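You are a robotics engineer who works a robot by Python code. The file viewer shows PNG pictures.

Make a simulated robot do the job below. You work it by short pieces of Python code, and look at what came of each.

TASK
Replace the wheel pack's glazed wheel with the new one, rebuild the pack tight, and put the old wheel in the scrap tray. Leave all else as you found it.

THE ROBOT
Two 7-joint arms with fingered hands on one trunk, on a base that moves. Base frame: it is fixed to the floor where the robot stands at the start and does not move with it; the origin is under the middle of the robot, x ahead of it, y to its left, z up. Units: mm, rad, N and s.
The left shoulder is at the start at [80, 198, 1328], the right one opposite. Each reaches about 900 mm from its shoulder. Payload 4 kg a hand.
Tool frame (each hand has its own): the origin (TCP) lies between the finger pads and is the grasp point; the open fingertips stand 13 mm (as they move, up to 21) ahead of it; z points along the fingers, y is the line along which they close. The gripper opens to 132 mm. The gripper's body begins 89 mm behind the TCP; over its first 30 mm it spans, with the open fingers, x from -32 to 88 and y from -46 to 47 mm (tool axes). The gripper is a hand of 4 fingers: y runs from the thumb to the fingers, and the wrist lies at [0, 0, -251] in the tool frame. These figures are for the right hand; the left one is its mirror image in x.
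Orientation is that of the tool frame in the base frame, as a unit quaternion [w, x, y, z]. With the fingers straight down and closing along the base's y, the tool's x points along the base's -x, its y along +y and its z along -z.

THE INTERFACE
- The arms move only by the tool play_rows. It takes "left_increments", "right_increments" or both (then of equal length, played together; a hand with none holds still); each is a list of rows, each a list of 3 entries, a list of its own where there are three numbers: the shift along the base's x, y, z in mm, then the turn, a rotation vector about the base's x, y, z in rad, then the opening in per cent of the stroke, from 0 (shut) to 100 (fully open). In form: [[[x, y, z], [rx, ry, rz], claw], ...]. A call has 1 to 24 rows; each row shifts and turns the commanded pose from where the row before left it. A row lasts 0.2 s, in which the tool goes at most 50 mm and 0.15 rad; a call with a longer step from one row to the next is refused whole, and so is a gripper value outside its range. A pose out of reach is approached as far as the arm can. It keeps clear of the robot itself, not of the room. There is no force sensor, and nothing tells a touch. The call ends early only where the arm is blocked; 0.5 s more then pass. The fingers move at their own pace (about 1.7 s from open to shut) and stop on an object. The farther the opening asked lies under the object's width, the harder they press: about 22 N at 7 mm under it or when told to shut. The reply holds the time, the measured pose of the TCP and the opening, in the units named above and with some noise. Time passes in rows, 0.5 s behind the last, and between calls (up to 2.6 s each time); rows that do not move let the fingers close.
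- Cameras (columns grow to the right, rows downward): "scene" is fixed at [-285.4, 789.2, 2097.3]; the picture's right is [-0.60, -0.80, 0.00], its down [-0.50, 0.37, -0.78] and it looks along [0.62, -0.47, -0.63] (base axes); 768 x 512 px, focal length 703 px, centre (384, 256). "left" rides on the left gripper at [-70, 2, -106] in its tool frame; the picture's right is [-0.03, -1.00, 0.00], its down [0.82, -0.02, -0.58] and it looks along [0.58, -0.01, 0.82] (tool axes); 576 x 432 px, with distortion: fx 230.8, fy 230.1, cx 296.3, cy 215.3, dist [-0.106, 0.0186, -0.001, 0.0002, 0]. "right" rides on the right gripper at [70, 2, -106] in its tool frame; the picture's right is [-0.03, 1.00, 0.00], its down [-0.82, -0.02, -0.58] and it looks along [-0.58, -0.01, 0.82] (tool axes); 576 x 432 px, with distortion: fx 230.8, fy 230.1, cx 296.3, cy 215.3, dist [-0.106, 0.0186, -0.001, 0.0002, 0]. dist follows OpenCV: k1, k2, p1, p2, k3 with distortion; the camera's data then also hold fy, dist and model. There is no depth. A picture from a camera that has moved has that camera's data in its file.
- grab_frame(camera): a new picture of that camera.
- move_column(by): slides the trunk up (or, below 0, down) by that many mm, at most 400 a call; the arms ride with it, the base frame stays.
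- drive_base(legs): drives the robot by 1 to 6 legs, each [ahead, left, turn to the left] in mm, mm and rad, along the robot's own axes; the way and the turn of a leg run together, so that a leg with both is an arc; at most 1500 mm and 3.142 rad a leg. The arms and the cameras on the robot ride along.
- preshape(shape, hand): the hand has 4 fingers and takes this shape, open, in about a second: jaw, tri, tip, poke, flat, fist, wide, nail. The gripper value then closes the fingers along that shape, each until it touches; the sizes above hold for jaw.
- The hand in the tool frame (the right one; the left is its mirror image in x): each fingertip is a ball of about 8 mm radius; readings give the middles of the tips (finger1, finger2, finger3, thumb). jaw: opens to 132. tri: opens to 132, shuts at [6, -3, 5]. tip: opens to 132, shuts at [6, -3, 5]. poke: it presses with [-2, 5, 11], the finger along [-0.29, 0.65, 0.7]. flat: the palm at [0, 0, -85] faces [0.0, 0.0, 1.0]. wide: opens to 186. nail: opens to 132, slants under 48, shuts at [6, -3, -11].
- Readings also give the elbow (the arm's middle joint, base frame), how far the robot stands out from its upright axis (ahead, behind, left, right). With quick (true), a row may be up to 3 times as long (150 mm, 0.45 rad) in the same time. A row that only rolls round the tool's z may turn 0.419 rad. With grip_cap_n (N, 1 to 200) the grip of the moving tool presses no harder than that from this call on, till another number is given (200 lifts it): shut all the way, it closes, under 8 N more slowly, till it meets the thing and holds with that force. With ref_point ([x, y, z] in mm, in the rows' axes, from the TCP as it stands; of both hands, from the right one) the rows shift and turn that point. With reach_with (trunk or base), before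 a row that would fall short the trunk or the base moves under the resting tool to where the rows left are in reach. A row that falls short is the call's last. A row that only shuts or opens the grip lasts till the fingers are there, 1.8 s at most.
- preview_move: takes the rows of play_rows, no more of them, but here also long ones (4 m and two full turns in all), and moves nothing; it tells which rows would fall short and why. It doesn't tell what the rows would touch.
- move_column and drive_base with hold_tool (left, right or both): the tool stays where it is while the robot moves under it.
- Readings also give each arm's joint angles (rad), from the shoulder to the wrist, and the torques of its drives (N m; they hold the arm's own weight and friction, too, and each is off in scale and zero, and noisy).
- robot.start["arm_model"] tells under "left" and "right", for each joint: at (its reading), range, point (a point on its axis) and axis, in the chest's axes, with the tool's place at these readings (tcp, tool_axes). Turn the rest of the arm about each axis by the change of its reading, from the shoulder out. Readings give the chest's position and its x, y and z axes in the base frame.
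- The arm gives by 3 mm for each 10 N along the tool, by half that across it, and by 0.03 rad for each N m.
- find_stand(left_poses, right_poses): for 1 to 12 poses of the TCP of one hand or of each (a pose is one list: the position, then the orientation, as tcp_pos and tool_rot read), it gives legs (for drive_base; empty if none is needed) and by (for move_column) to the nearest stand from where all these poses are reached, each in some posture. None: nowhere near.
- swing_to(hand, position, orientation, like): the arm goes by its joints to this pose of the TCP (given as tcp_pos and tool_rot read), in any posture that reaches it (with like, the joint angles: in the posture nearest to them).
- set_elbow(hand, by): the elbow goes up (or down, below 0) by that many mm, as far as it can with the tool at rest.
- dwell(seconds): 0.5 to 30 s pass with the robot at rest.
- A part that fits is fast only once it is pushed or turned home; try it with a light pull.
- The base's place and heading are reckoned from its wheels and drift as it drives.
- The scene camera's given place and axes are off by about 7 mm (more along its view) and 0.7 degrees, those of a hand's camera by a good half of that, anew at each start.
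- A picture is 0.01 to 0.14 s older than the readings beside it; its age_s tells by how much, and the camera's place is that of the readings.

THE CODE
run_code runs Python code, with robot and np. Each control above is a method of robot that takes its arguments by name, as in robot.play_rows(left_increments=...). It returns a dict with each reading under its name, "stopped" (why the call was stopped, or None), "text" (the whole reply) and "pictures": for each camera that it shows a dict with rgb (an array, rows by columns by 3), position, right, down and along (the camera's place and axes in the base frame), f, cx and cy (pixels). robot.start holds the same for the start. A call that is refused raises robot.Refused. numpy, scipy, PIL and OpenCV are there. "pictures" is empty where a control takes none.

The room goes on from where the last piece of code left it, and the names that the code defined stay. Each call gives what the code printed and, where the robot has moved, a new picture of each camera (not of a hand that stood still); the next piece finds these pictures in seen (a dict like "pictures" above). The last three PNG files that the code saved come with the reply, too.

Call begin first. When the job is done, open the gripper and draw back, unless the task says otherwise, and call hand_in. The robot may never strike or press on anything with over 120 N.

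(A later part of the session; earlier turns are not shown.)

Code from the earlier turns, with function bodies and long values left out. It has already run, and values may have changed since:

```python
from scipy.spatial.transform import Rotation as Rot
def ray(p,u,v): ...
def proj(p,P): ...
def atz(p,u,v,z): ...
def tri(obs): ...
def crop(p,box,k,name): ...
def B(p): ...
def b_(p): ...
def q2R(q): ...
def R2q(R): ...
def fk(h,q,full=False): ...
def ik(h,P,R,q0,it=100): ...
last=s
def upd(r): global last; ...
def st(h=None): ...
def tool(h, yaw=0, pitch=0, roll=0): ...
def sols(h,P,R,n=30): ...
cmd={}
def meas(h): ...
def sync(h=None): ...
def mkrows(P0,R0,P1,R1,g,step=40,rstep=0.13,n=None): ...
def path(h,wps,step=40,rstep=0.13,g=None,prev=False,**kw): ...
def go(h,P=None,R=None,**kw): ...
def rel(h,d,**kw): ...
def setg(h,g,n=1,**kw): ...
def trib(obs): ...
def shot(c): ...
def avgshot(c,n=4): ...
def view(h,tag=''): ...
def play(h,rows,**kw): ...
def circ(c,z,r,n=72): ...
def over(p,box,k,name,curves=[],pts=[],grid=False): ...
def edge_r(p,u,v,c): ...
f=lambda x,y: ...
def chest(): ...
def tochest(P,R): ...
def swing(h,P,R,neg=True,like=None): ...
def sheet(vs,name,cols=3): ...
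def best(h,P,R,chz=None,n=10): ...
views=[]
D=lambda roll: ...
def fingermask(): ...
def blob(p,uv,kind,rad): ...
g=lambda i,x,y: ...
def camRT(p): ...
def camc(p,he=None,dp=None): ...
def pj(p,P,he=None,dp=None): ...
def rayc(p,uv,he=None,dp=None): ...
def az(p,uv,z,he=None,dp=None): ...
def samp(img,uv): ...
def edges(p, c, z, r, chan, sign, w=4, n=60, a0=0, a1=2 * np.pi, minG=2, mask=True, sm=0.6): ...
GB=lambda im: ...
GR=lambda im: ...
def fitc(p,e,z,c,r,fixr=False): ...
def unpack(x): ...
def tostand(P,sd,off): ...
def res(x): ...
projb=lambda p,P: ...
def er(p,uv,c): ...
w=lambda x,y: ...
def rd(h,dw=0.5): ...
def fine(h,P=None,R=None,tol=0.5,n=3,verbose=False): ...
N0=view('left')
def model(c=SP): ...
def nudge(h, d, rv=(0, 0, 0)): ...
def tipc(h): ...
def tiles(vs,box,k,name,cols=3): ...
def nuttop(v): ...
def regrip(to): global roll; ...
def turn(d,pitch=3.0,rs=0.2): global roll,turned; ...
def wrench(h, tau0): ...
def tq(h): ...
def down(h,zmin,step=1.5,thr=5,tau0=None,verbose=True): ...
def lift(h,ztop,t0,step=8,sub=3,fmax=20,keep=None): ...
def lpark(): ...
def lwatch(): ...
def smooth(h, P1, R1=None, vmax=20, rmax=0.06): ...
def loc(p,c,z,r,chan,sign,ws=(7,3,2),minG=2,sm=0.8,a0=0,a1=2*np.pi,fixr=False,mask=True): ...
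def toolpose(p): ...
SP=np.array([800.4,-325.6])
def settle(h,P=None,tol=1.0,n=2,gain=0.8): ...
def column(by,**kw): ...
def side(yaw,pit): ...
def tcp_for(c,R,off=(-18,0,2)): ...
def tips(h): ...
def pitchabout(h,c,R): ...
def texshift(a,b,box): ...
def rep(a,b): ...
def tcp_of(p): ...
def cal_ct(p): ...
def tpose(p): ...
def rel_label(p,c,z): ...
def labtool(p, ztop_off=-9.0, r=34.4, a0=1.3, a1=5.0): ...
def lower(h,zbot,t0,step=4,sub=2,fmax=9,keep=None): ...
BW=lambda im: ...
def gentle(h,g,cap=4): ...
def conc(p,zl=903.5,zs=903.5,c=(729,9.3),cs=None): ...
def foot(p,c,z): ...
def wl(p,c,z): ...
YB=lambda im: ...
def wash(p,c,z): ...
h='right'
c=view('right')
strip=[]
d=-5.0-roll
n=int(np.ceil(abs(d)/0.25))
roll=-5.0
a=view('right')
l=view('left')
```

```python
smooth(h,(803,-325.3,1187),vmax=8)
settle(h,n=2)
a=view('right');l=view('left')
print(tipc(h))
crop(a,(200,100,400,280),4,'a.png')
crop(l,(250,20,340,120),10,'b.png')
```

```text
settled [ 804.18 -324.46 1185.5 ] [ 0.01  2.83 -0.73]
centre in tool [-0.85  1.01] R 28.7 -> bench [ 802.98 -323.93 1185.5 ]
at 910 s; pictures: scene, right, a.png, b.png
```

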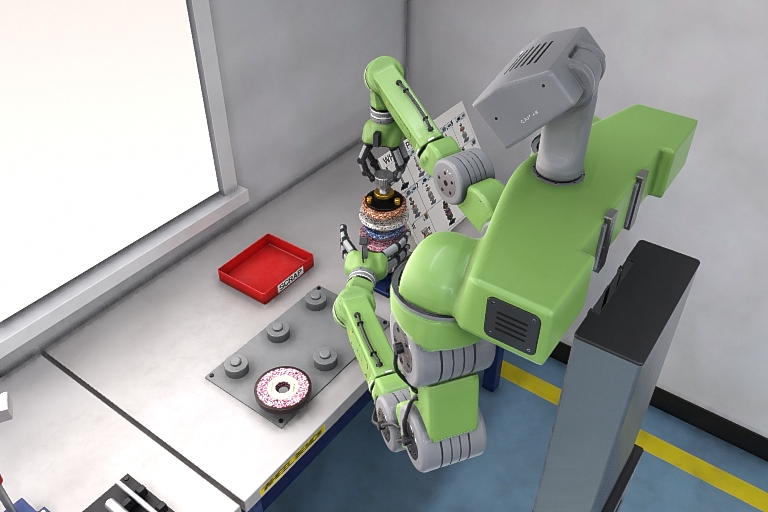

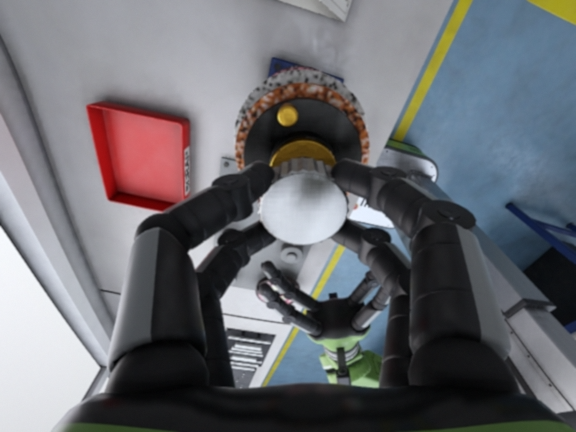

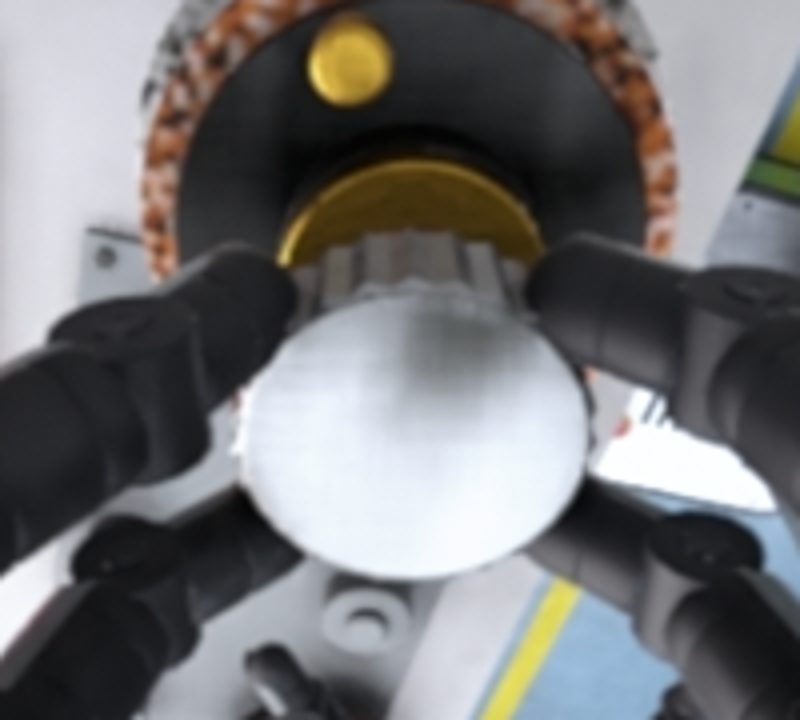

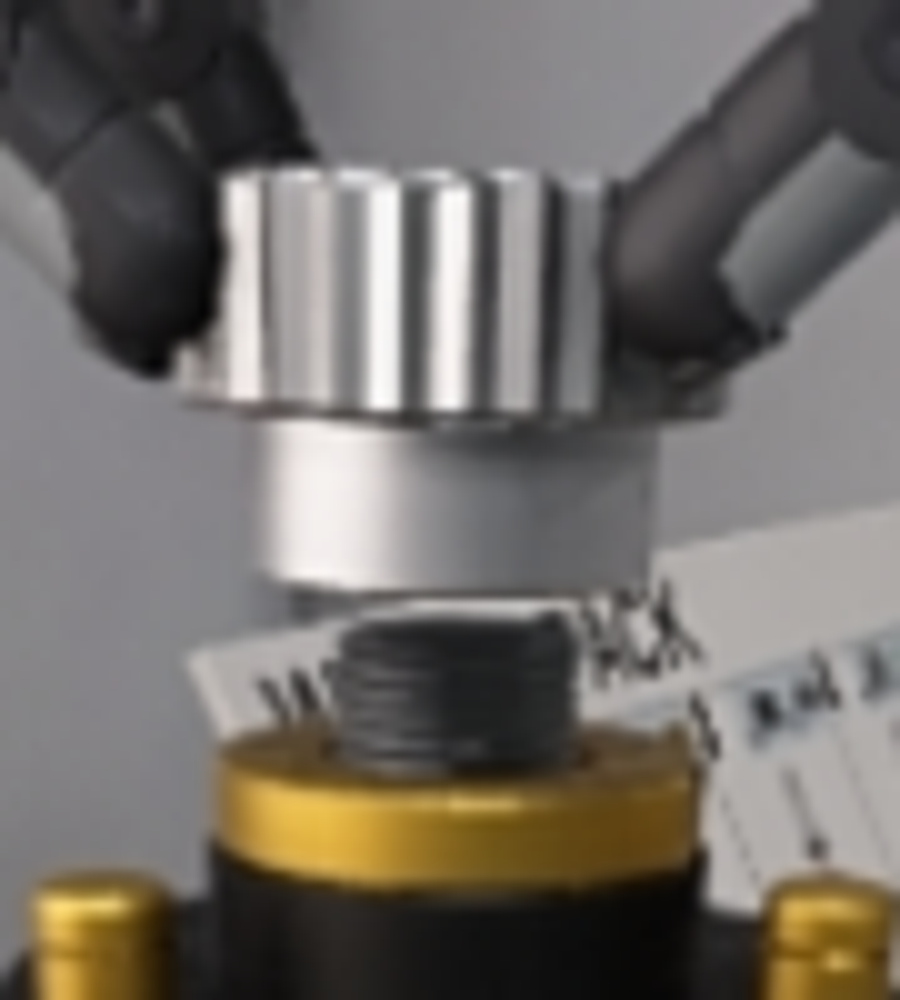

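```python
try:
    for p in [a]:
        r=loc(p,np.array([802,-325.]),1140,23.5,YB,-1,mask=False,ws=(5,3,2),a0=5.0-0.9,a1=5.0+0.9,fixr=True)
        print(r[0],tpose(p)[0])
except Exception as e: print(e)
```

```text
[ 800.89 -325.09   23.5 ] [ 801.1  -324.33 1185.88]
at 910 s; pictures: none, as the robot has not moved
```

```python
nudge(h,[0.5,-1.1,0])
rel(h,[0,0,-1]);t0=tq(h)
hit=down(h,1174,step=1.0,thr=5,tau0=t0)
print(hit)
a=view('right');l=view('left')
crop(l,(250,20,340,120),10,'b.png')
```

```text
cmd z 1184.0 [ 805.01 -326.9  1182.6 ] F [ 0.24 -0.11 -0.05]
cmd z 1183.0 [ 804.77 -327.35 1182.4 ] F [-0.85  0.65  0.39]
cmd z 1182.0 [ 804.8  -327.26 1180.8 ] F [-0.52  0.26  0.16]
cmd z 1181.0 [ 805.52 -326.95 1181.6 ] F [-0.84  0.66  0.71]
cmd z 1180.0 [ 803.84 -324.56 1179.3 ] F [-4.69  3.53 -0.85]
cmd z 1179.0 [ 803.77 -324.44 1179.2 ] F [-5.22  2.8   0.81]
cmd z 1178.0 [ 803.68 -324.41 1179.2 ] F [-5.6   4.87  2.18]
cmd z 1177.0 [ 803.65 -324.51 1179.1 ] F [-1.44  2.29  4.06]
cmd z 1176.0 [ 803.55 -324.48 1179.  ] F [-2.91  3.29  5.95]
True
at 917 s; pictures: scene, right, b.png
```

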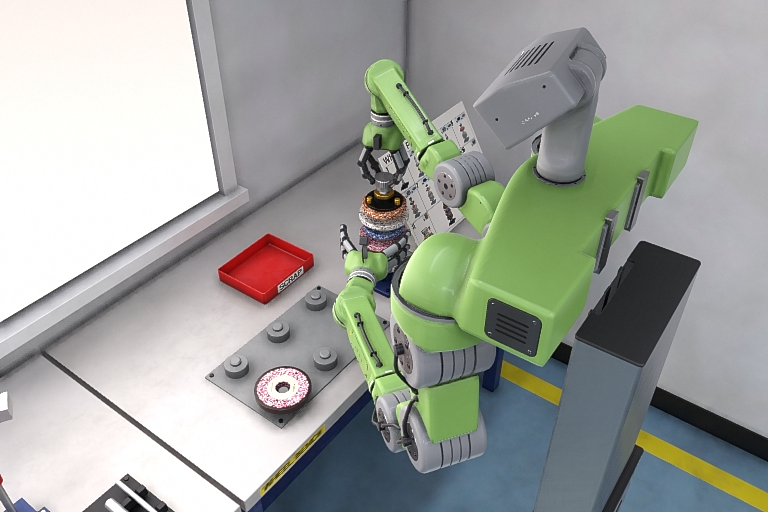

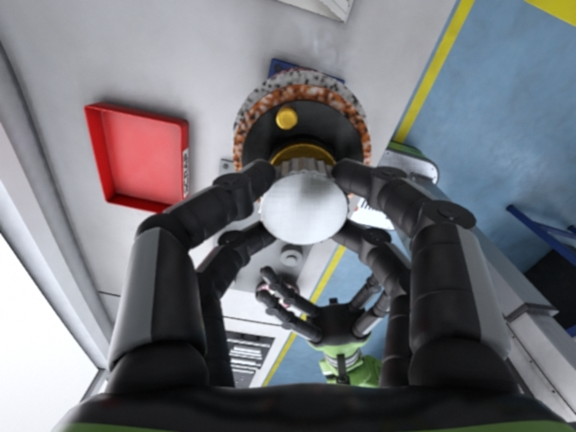

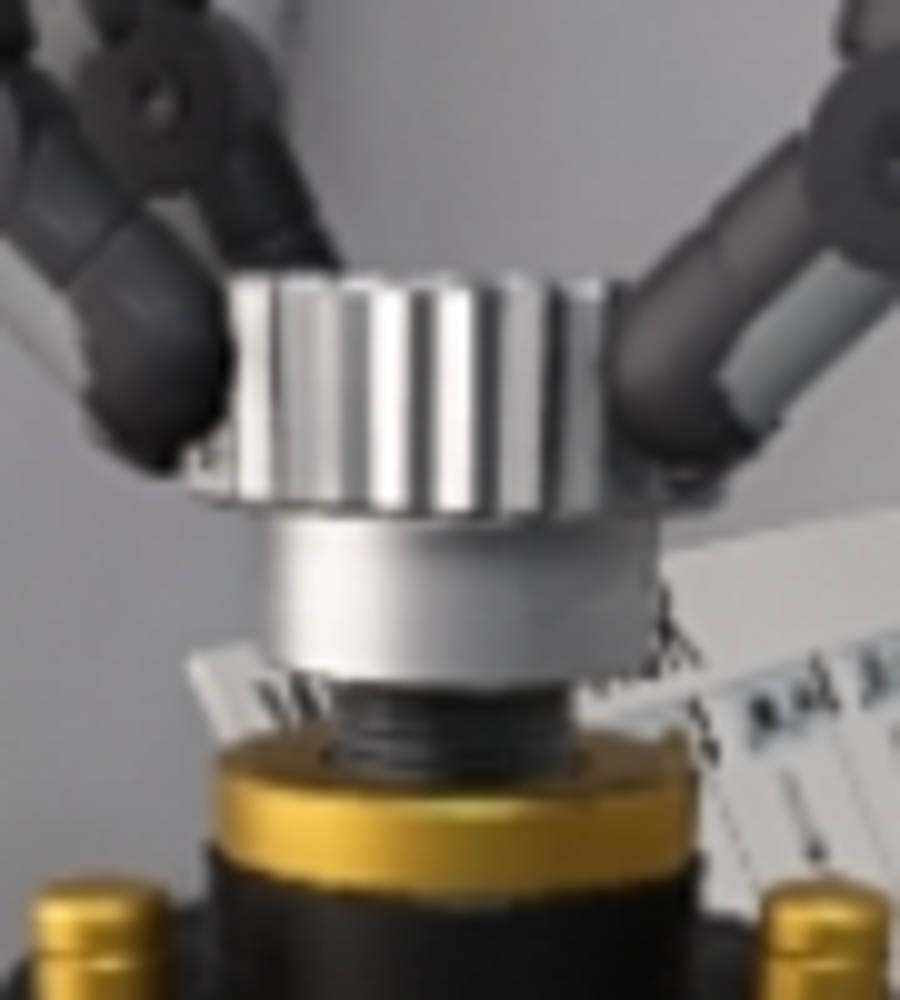

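```python
SP0=np.array(SP).copy();SP=np.array([802.4,-324.5])
nudge(h,[-1.8,2.0,0]);print(meas(h)[0],wrench(h,t0))
for i in range(5):
    turn(1.08,2.5);print('   F',wrench(h,t0), last['right_joint angles'][6])
l=view('left')
crop(l,(250,20,340,120),10,'b.png')
```

```text
[ 803.48 -324.35 1179.  ] [ 1.19 -0.11  6.41]
turned -1.08 [ 801.71 -325.38 1178.9 ] lag [ 5.82  1.44 -2.6 ] [0.08, 13.94, 9.11, 4.19, 0.56, 0.05, 0.09]
   F [ 1.02 -2.29  8.52] -1.669
turned -2.16 [ 802.53 -325.42 1179.  ] lag [ 2.65 -5.    0.41] [-0.12, 14.71, 9.63, 4.49, 0.36, 0.34, 0.06]
   F [-1.79 -0.74  8.62] -0.593
turned -3.24 [ 800.72 -323.83 1179.  ] lag [-1.63 -4.16  3.53] [0.3, 13.8, 9.59, 4.62, 0.24, 0.08, -0.02]
   F [-0.52 -0.6   8.77] 0.496
turned -4.32 [ 802.6  -323.14 1178.8 ] lag [-5.08  5.12  0.2 ] [0.97, 15.91, 10.43, 5.11, -0.17, -0.16, 0.03]
   F [-0.6   1.15  6.38] 1.604
turned -5.40 [ 802.74 -323.71 1177.7 ] lag [ 4.6   6.84 -3.99] [0.91, 11.85, 7.87, 3.45, -0.21, -0.92, 0.01]
   F [ 5.14 -0.71 10.39] 2.642
at 926 s; pictures: scene, right, b.png
```

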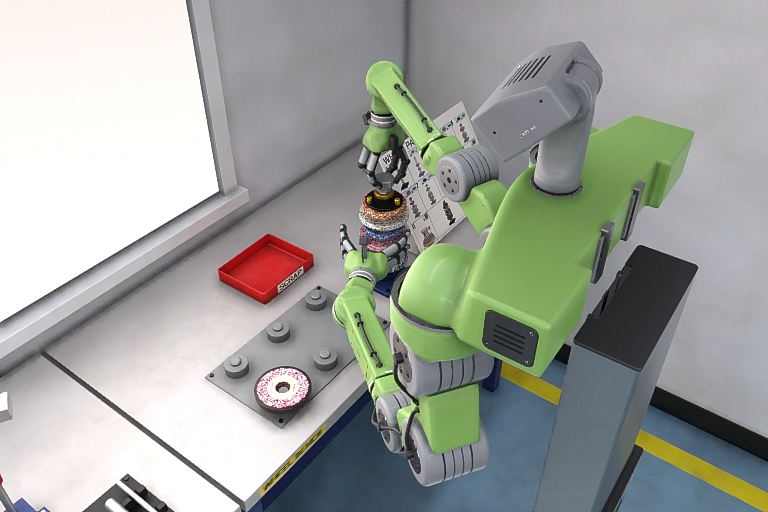

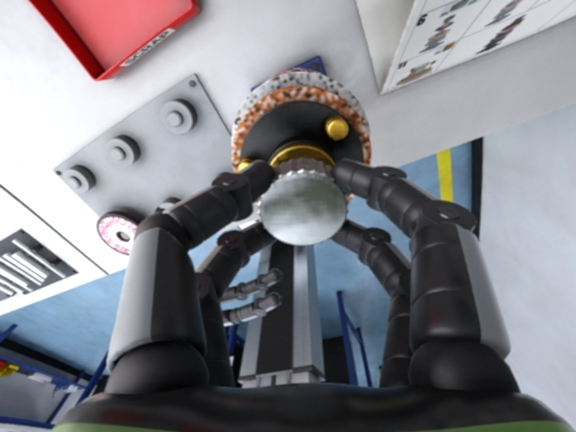

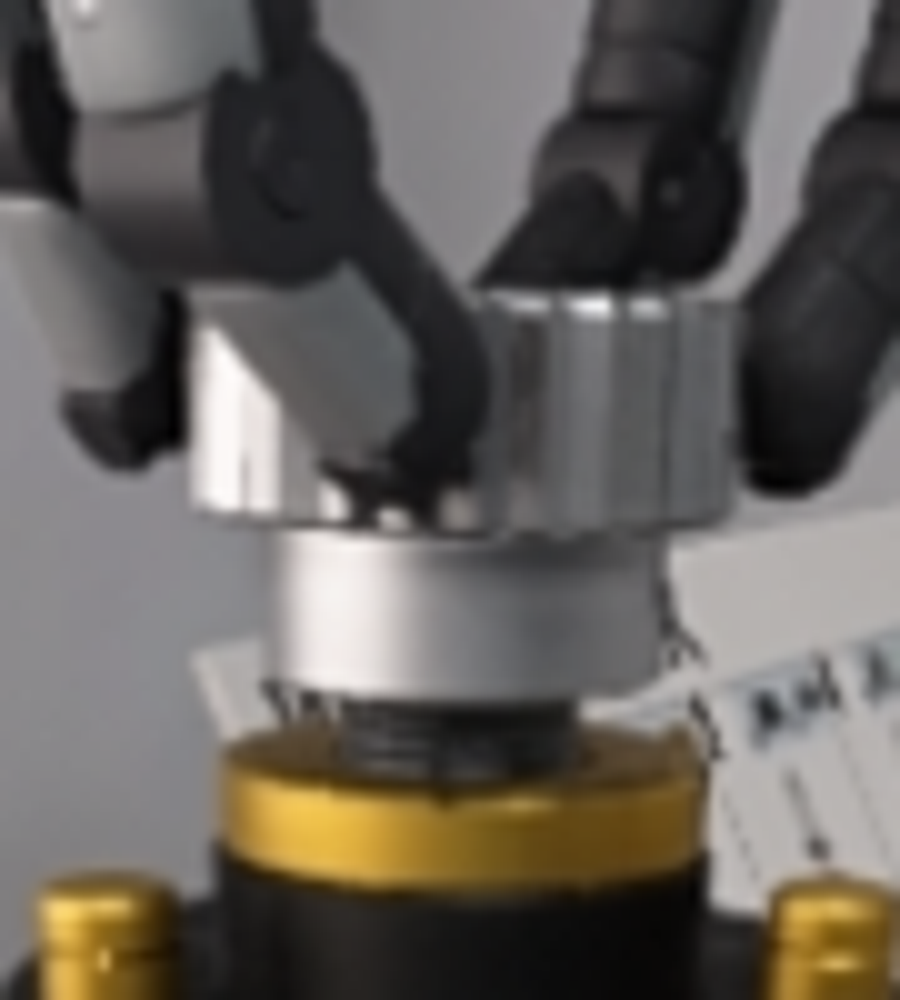

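```python
for i in range(4):
    rel(h,[0,0,1.7]);print('%.1f'%cmd[h][0][2],meas(h)[0],wrench(h,t0))
l=view('left')
crop(l,(250,20,340,120),10,'b.png')
```

```text
1175.6 [ 802.74 -323.71 1177.8 ] [ 4.68 -0.57  8.05]
1177.3 [ 802.74 -323.71 1177.9 ] [ 4.67 -0.46  3.92]
1179.0 [ 802.74 -323.71 1177.9 ] [4.2  0.01 4.  ]
1180.7 [ 802.74 -323.71 1178.1 ] [ 4.74 -0.06  1.27]
at 929 s; pictures: scene, b.png
```

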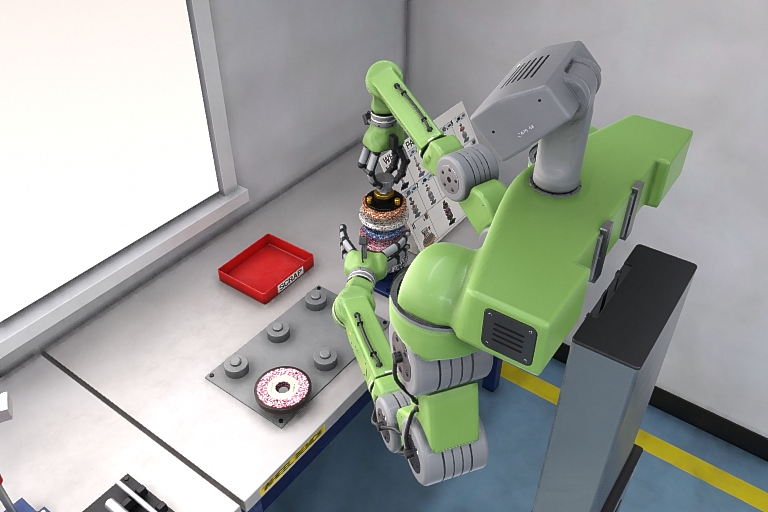

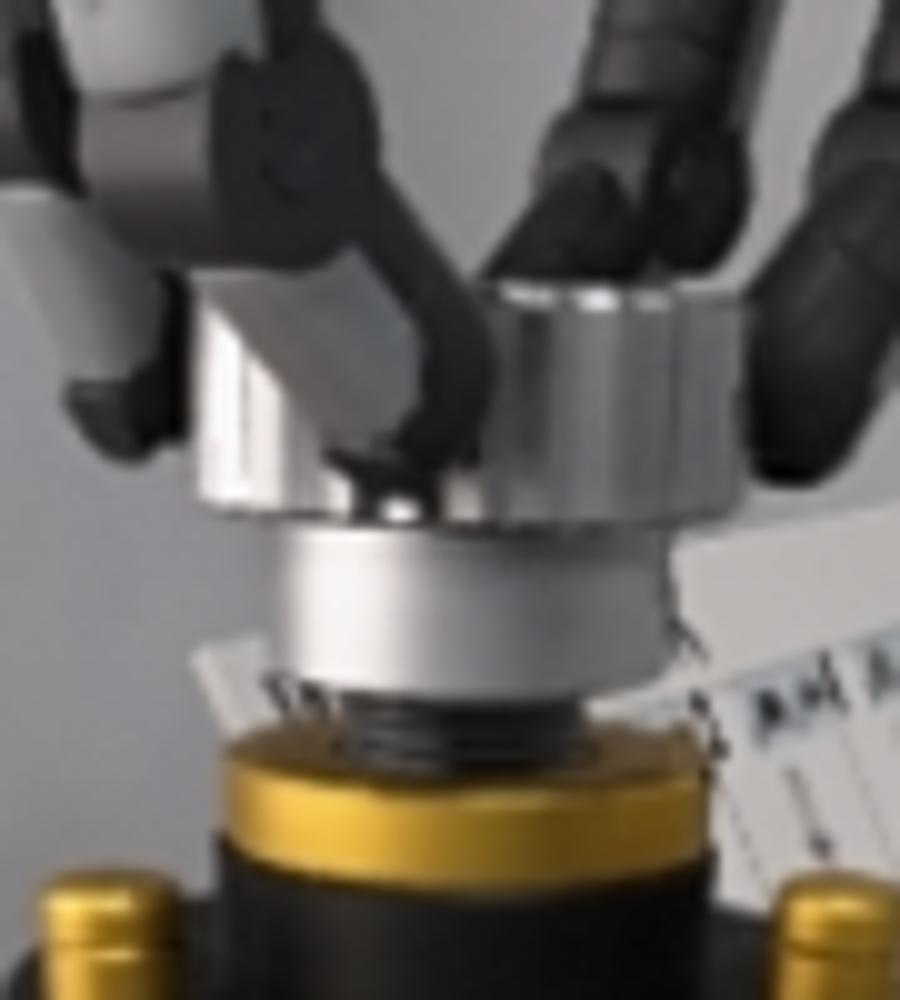

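```python
rel(h,[0,0,2]);print('%.1f'%cmd[h][0][2],meas(h)[0],wrench(h,t0))
zz=meas(h)[0][2]
if zz<1179.3:
    rel(h,[0,0,1177-cmd[h][0][2]],step=2);print('%.1f'%cmd[h][0][2],meas(h)[0],wrench(h,t0))
    regrip(-5.0)
    for i in range(5):
        turn(1.08,2.5);print('   F',wrench(h,t0), last['right_joint angles'][6])
l=view('left')
tiles([strip[-1],l],(250,20,340,120),8,'b.png')
```

```text
1182.7 [ 802.74 -323.71 1178.2 ] [ 3.26  0.73 -1.46]
1177.0 [ 802.67 -323.58 1177.9 ] [ 6.23 -2.84  5.69]
regrip at [ 802.83 -321.33 1175.4 ]
centre in tool [2.62 1.24] R 29.2 -> bench [ 802.35 -325.02 1174.99]
turned -6.48 [ 805.14 -322.35 1175.2 ] lag [ 0.   -0.   -5.34] [1.25, 20.26, 13.87, 6.98, -0.21, -0.28, -0.06]
   F [ 0.32  1.07 -1.38] -1.621
turned -7.56 [ 803.66 -326.18 1174.6 ] lag [ 5.74 -1.76 -1.59] [-1.41, 19.07, 13.66, 6.93, 0.82, 0.35, 0.03]
   F [ 0.85 -3.94 -1.11] -0.531
turned -8.64 [ 801.74 -326.65 1173.8 ] lag [  2.23 -11.45   1.82] [-2.72, 19.56, 12.93, 7.38, 1.44, 1.38, -0.03]
   F [-5.34 -4.32  0.73] 0.471
turned -9.72 [ 800.09 -325.21 1173.9 ] lag [ -2.01 -10.58   0.2 ] [-2.2, 20.77, 12.98, 7.97, 1.31, 1.89, -0.03]
   F [-10.15  -1.89   1.32] 1.552
turned -10.80 [ 800.41 -323.11 1173.4 ] lag [-0.68 -1.88 -1.99] [1.06, 20.81, 12.82, 8.6, -0.38, 1.08, 0.03]
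   F [-11.45   5.98   2.31] 2.616
at 949 s; pictures: scene, right, b.png
```

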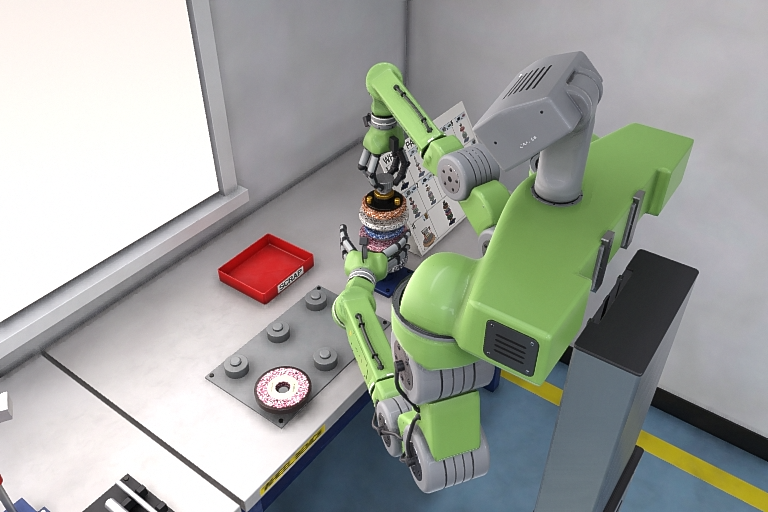

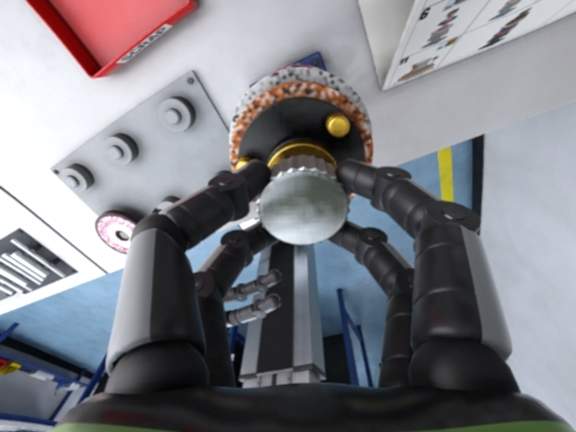

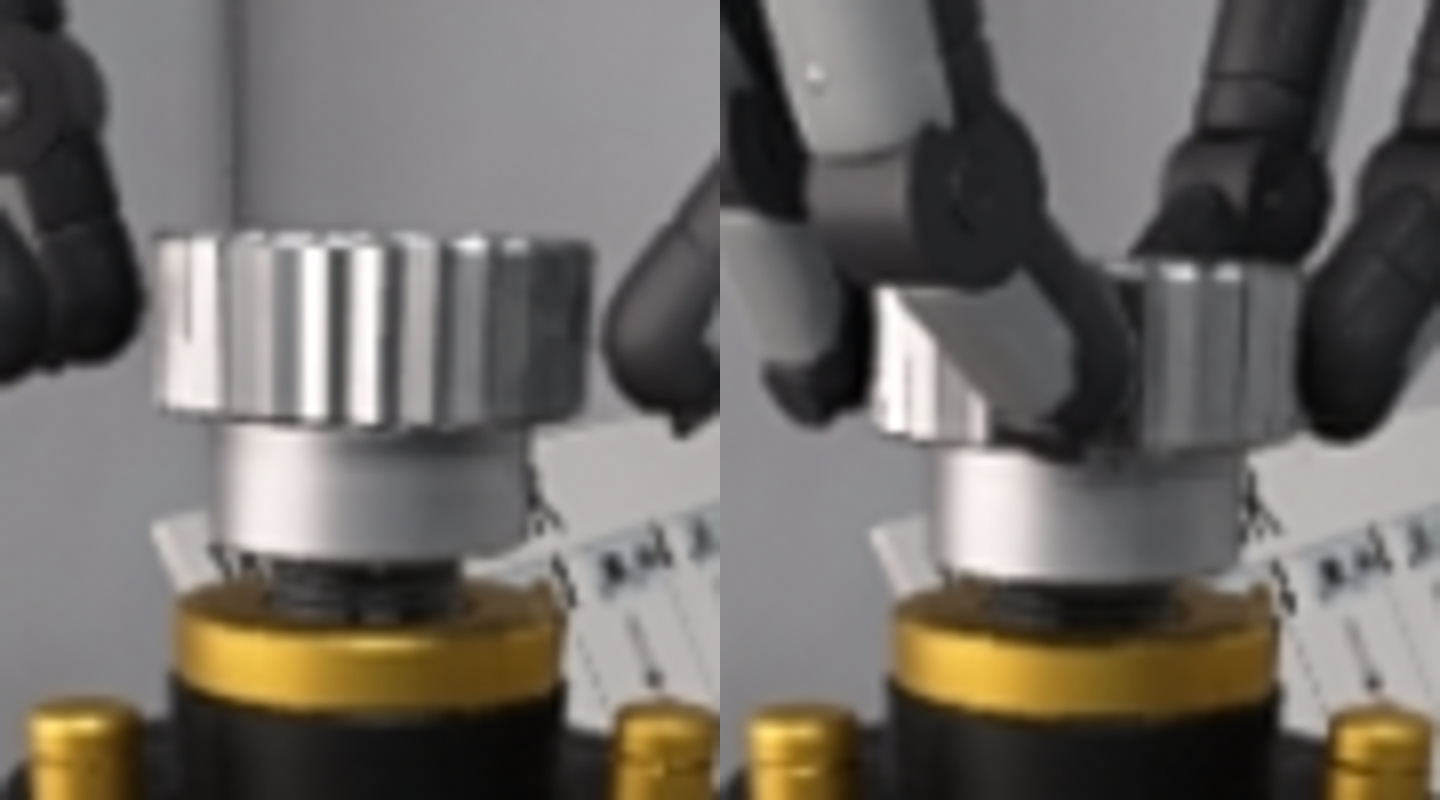

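```python
def regrip2(to,z=None):
    global roll
    setg(h,47)
    d=to-roll;n=int(np.ceil(abs(d)/0.35))
    play(h,[[[0,0,0],[0,0,-d/n],47.]]*n);roll=to
    z=cmd[h][0][2] if z is None else z
    cmd[h]=(np.r_[SP,z],D(roll))
    for i in range(4):
        Pm=rd(h,0.5)[0];e=cmd[h][0]-Pm
        if np.linalg.norm(e[:2])<1.0 and abs(e[2])<1.3: break
        assert np.linalg.norm(e)<9
        nudge(h,e*0.7)
    print('regrip at',meas(h)[0]);strip.append(view('left'))
    setg(h,0);setg(h,0,n=2);print(tipc(h))
SP=np.array([802.5,-324.6])
regrip2(-5.0,1174.5)
t1=tq(h)
for i in range(5):
    turn(1.08,2.5);print('   F',wrench(h,t1), last['right_joint angles'][6])
l=view('left')
tiles([strip[-1],l],(250,20,340,120),8,'b.png')
print(last['chest position'] if 'chest position' in last else chest()[0])
```

```text
regrip at [ 802.99 -324.94 1174.8 ]
centre in tool [-0.05  0.16] R 29.1 -> bench [ 802.64 -324.88 1174.2 ]
turned -11.88 [ 801.85 -324.59 1174.7 ] lag [ 2.9  -3.4  -5.34] [0.58, 17.74, 11.91, 6.56, 0.13, 0.39, 0.03]
   F [-3.33  1.08  2.2 ] -1.632
turned -12.96 [ 801.68 -324.43 1174.4 ] lag [ 1.33 -2.5  -3.59] [-0.09, 19.31, 11.69, 6.45, 0.24, 0.72, 0.02]
   F [-5.43  1.13  1.96] -0.545
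turned -14.04 [ 802.9  -322.82 1172.7 ] lag [-4.46 -4.01 -3.67] [0.49, 16.97, 10.51, 5.62, 0.36, 0.33, 0.05]
   F [-1.8  -0.26  3.86] 0.45
turned -15.12 [ 802.97 -322.94 1172.4 ] lag [-6.28  0.81 -5.21] [0.87, 17.91, 11.94, 6.84, 0.2, 0.45, 0.01]
   F [-3.51  1.08  1.86] 1.527
turned -16.20 [ 802.19 -324.48 1173.4 ] lag [-3.76  1.36 -1.99] [-0.71, 17.68, 10.7, 6.71, 0.88, 0.81, 0.03]
   F [-3.76 -1.77  2.65] 2.606
[179.6, 115.3, 1394.5]
at 969 s; pictures: scene, b.png
```

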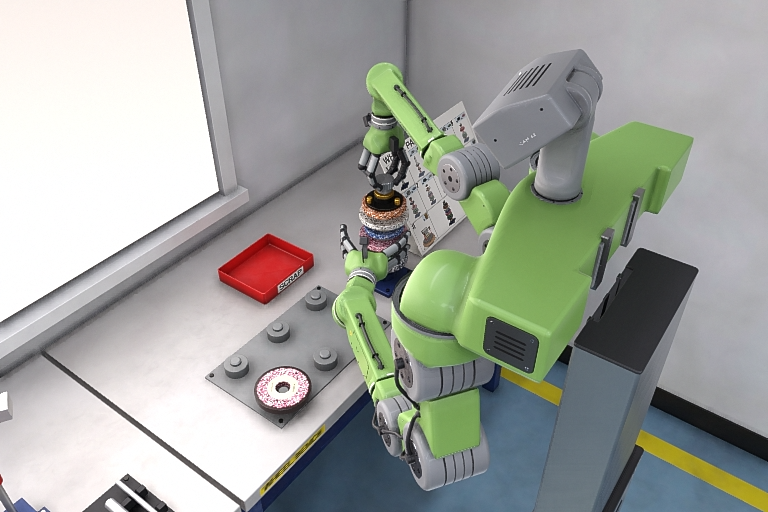

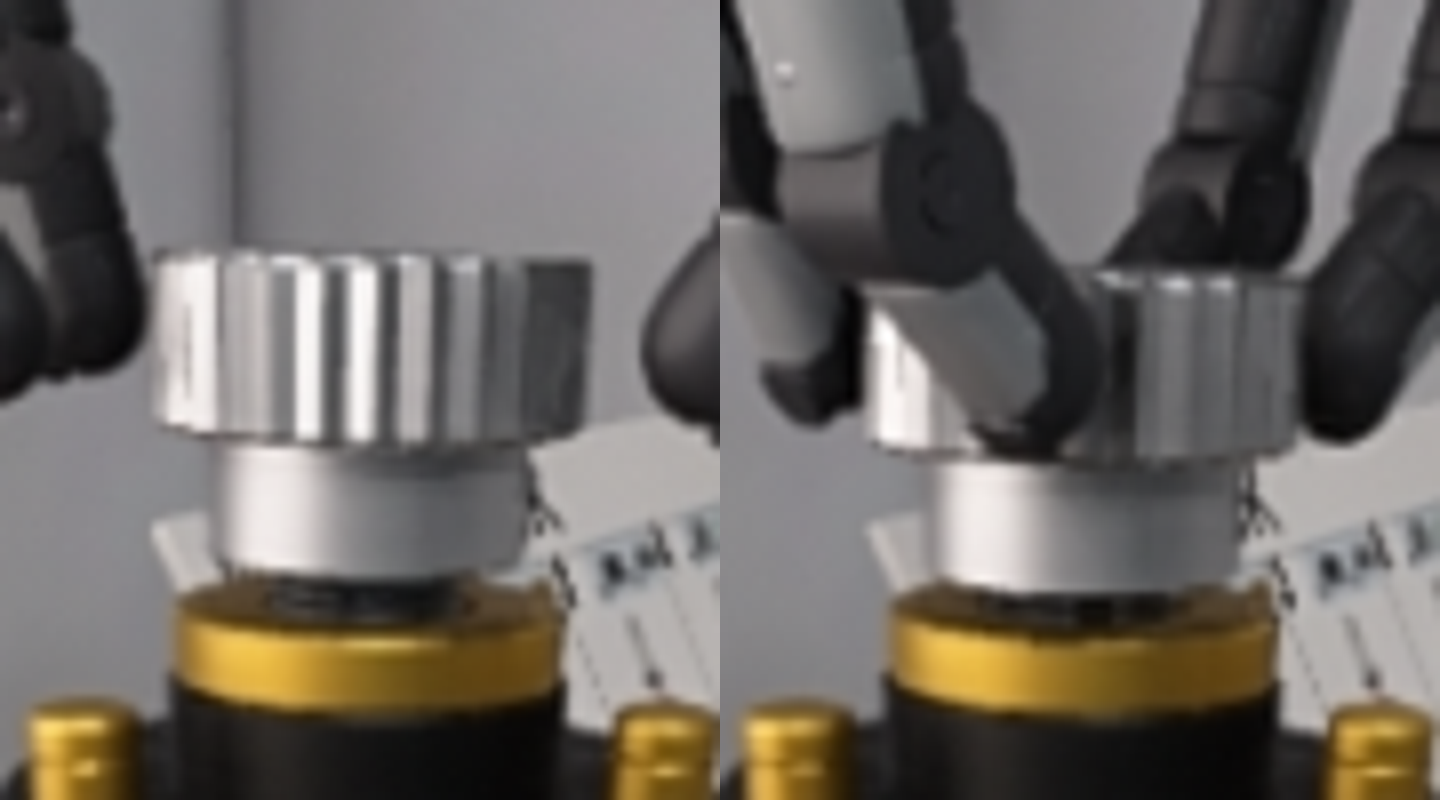

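```python
regrip2(-5.0,1172.5)
t1=tq(h)
for i in range(6):
    turn(0.9,2.5)
    if abs(tq(h)[6])>0.25: break
l=view('left')
tiles([strip[-1],l],(250,20,340,120),8,'b.png')
```

```text
regrip at [ 802.82 -325.51 1173.  ]
centre in tool [-0.44  0.28] R 29.3 -> bench [ 802.87 -324.05 1171.8 ]
turned -17.10 [ 802.92 -325.86 1171.8 ] lag [-2.54  1.24 -7.39] [0.54, 19.71, 13.26, 7.38, 0.34, 0.54, 0.02]
turned -18.00 [ 801.14 -325.53 1171.1 ] lag [-0.71 -5.96 -5.51] [0.92, 21.1, 14.26, 8.06, 0.24, 0.64, 0.04]
turned -18.90 [ 801.14 -324.17 1172.1 ] lag [-6.6  -2.91 -7.2 ] [0.93, 19.63, 12.95, 7.53, -0.04, 0.64, 0.03]
turned -19.80 [ 802.18 -324.17 1169.7 ] lag [-5.11 -3.15 -5.6 ] [1.4, 21.22, 13.07, 8.18, -0.14, 0.71, 0.01]
turned -20.70 [ 802.56 -324.28 1169.4 ] lag [-3.78 -2.4  -3.43] [1.75, 19.69, 13.42, 7.77, -0.22, 0.25, 0.0]
turned -21.60 [ 803.23 -324.17 1169.4 ] lag [-2.56 -1.2  -7.98] [-0.08, 18.09, 11.5, 6.4, 0.29, 0.39, 0.05]
at 988 s; pictures: scene, b.png
```

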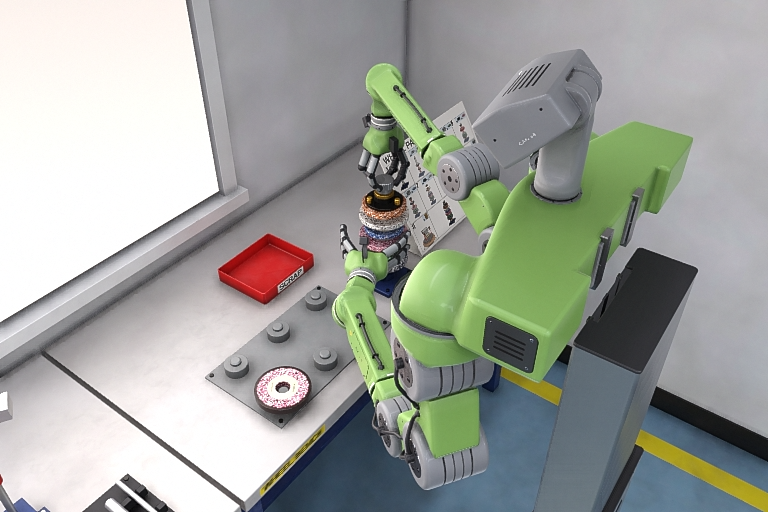

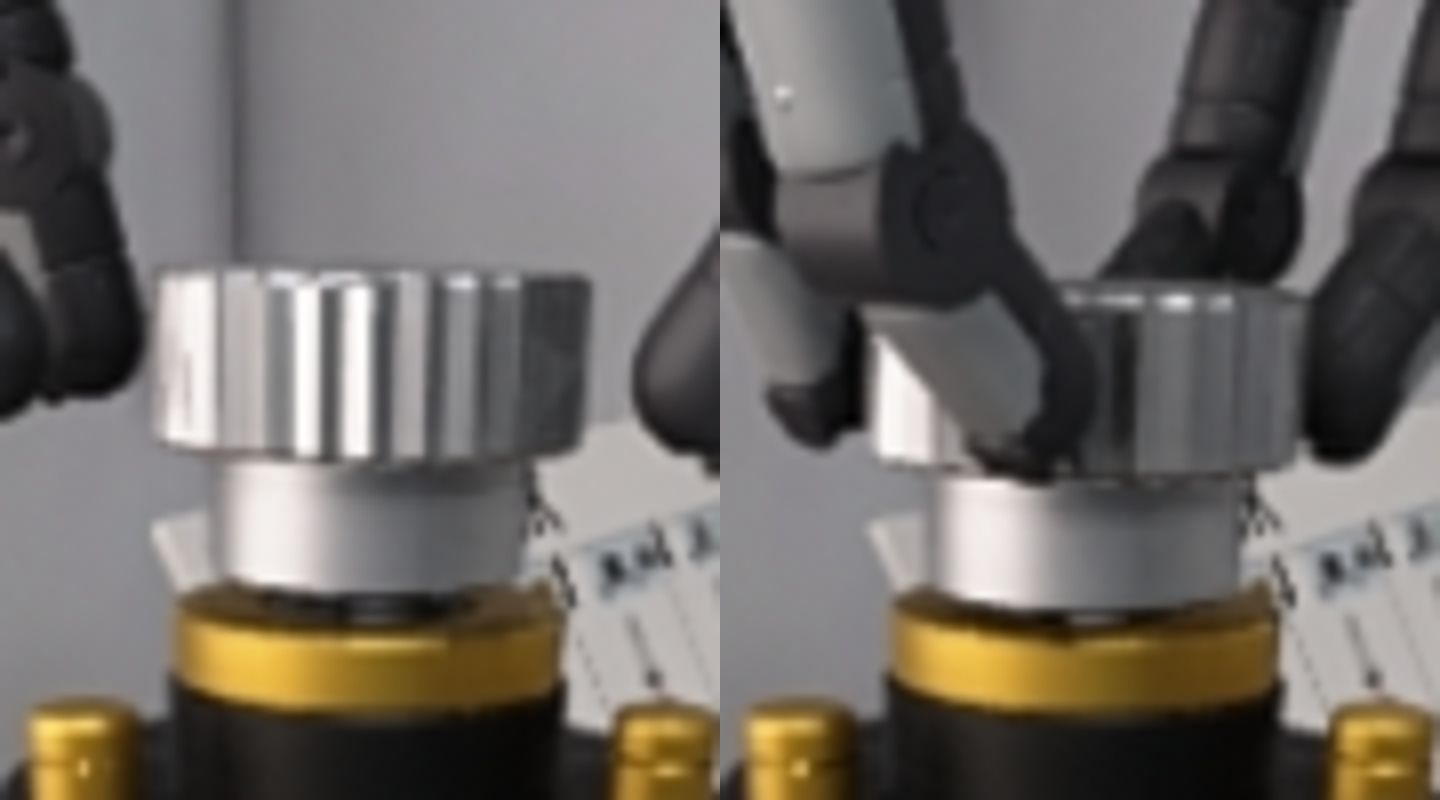

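```python
regrip2(-5.0,1170.3)
t1=tq(h)
while roll<0.39:
    turn(0.45,2.5)
    if abs(tq(h)[6])>0.2: break
l=view('left')
tiles([N0,l],(250,20,340,120),8,'b.png');print(roll)
```

```text
regrip at [ 801.73 -324.97 1169.1 ]
centre in tool [-0.08 -1.11] R 29.4 -> bench [ 802.67 -324.54 1168.6 ]
turned -22.05 [ 801.65 -324.53 1168.6 ] lag [-1.06  1.7  -8.49] [2.04, 20.81, 13.48, 7.2, -0.47, -0.51, -0.06]
turned -22.50 [ 801.69 -323.71 1168.8 ] lag [ -0.65   1.89 -11.8 ] [1.73, 20.05, 14.13, 7.97, -0.62, -0.45, -0.03]
turned -22.95 [ 802.13 -323.63 1168.5 ] lag [-2.2   1.77 -9.48] [2.81, 19.6, 13.13, 7.06, -0.68, -0.46, 0.06]
turned -23.40 [ 802.2 -324.8 1168.7] lag [ -2.22  -1.75 -11.77] [3.8, 19.41, 12.99, 6.86, -1.16, -1.06, 0.01]
turned -23.85 [ 802.32 -324.73 1168.6 ] lag [ -1.88   0.67 -11.56] [3.9, 18.68, 12.66, 6.68, -1.18, -1.28, -0.02]
turned -24.30 [ 802.46 -324.98 1168.6 ] lag [ -5.53  -1.22 -12.98] [4.08, 19.14, 13.19, 7.08, -1.04, -1.4, 0.03]
turned -24.75 [ 802.46 -324.98 1168.4 ] lag [ -2.85  -2.81 -14.86] [3.86, 18.38, 12.34, 6.59, -1.22, -1.29, 0.08]
turned -25.20 [ 802.98 -324.62 1168.1 ] lag [ -2.35  -3.8  -22.53] [3.38, 18.52, 12.79, 6.37, -0.9, -0.82, 0.27]
-1.399999999999999
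at 1009 s; pictures: scene, right, b.png
```

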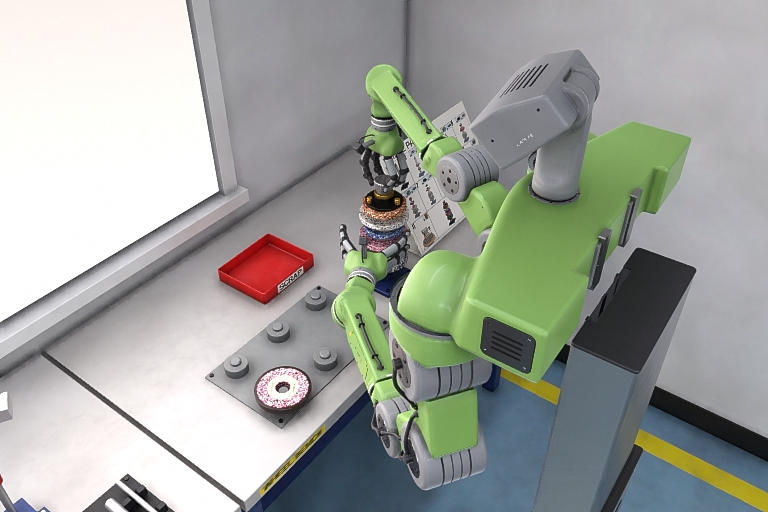

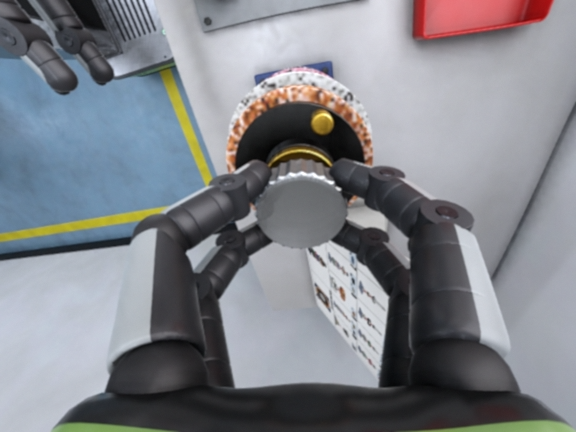

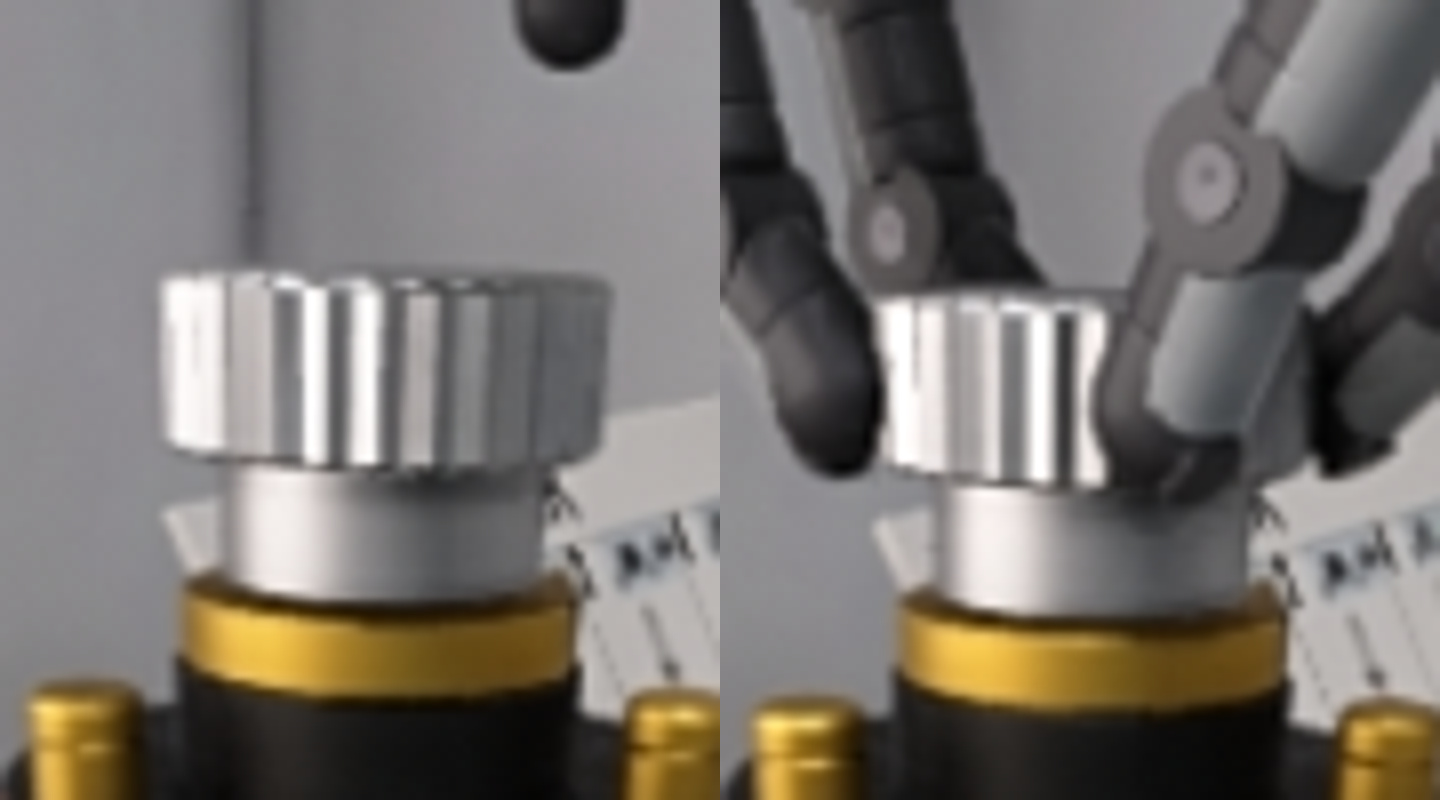

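```python
Ts=[view('right')];log=[]
for i in range(9):
    turn(0.08,2.5);log.append(tq(h)[6]);Ts.append(view('right'))
    print(last['right_grip_width'],last['right_fingertips'])
    if tq(h)[6]>1.0: break
tiles(Ts,(230,90,380,260),2.5,'a.png',cols=5);print(log)
```

```text
turned -25.28 [ 802.86 -324.69 1168.  ] lag [ -6.21  -1.2  -45.91] [3.47, 19.1, 12.13, 6.61, -1.03, -0.36, 1.11]
31.9 [[17.9, 21.9, 5.2], [-18.1, 21.7, 4.0], [-18.0, -22.3, 4.4], [17.7, -22.4, 4.4]]
[np.float64(1.11)]
at 1009 s; pictures: scene, right, a.png
```

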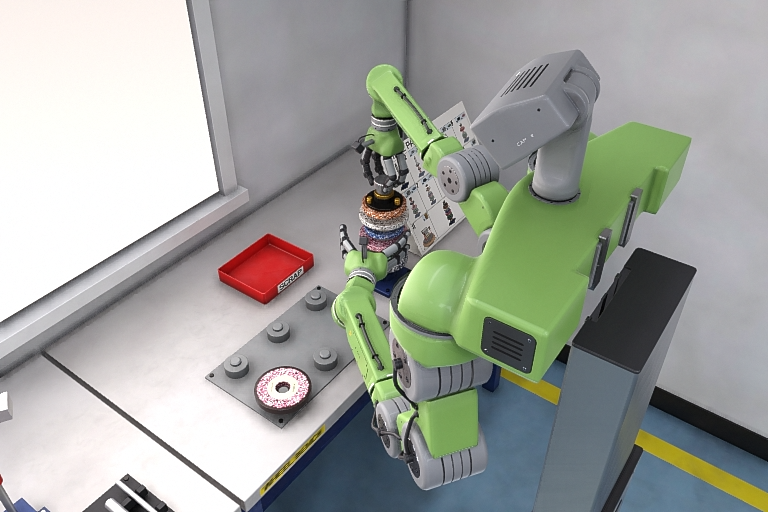

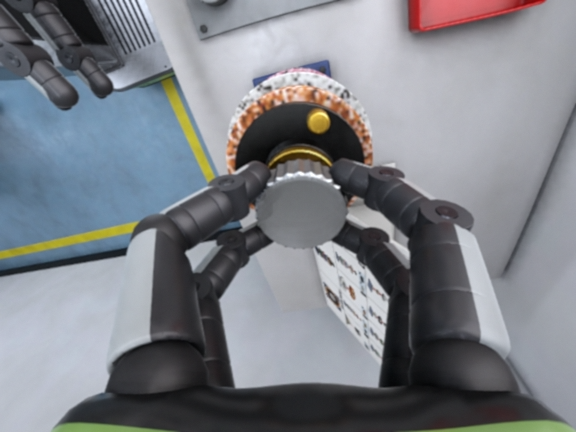

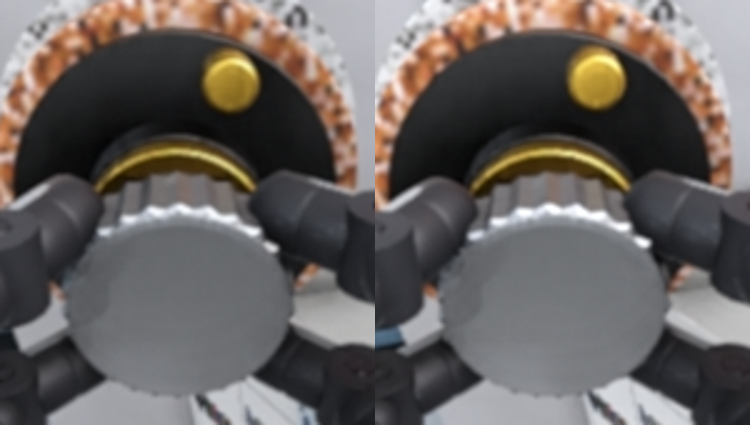

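```python
for i in range(3):
    P,R=rd(h,0.7);print(P,Rot.from_matrix(cmd[h][1]@R.T).as_rotvec()*1000,tq(h)[6],last['right_joint angles'][6])
Ts.append(view('right'))
tiles(Ts,(240,140,370,260),5,'a.png',cols=3)
```

```text
[ 802.86 -324.69 1168.  ] [ -6.21  -1.2  -45.91] 1.0 0.841
[ 802.86 -324.69 1168.  ] [ -6.21  -1.2  -45.91] 1.04 0.841
[ 802.86 -324.69 1168.  ] [ -6.21  -1.2  -45.91] 1.07 0.841
at 1011 s; pictures: scene, a.png
```

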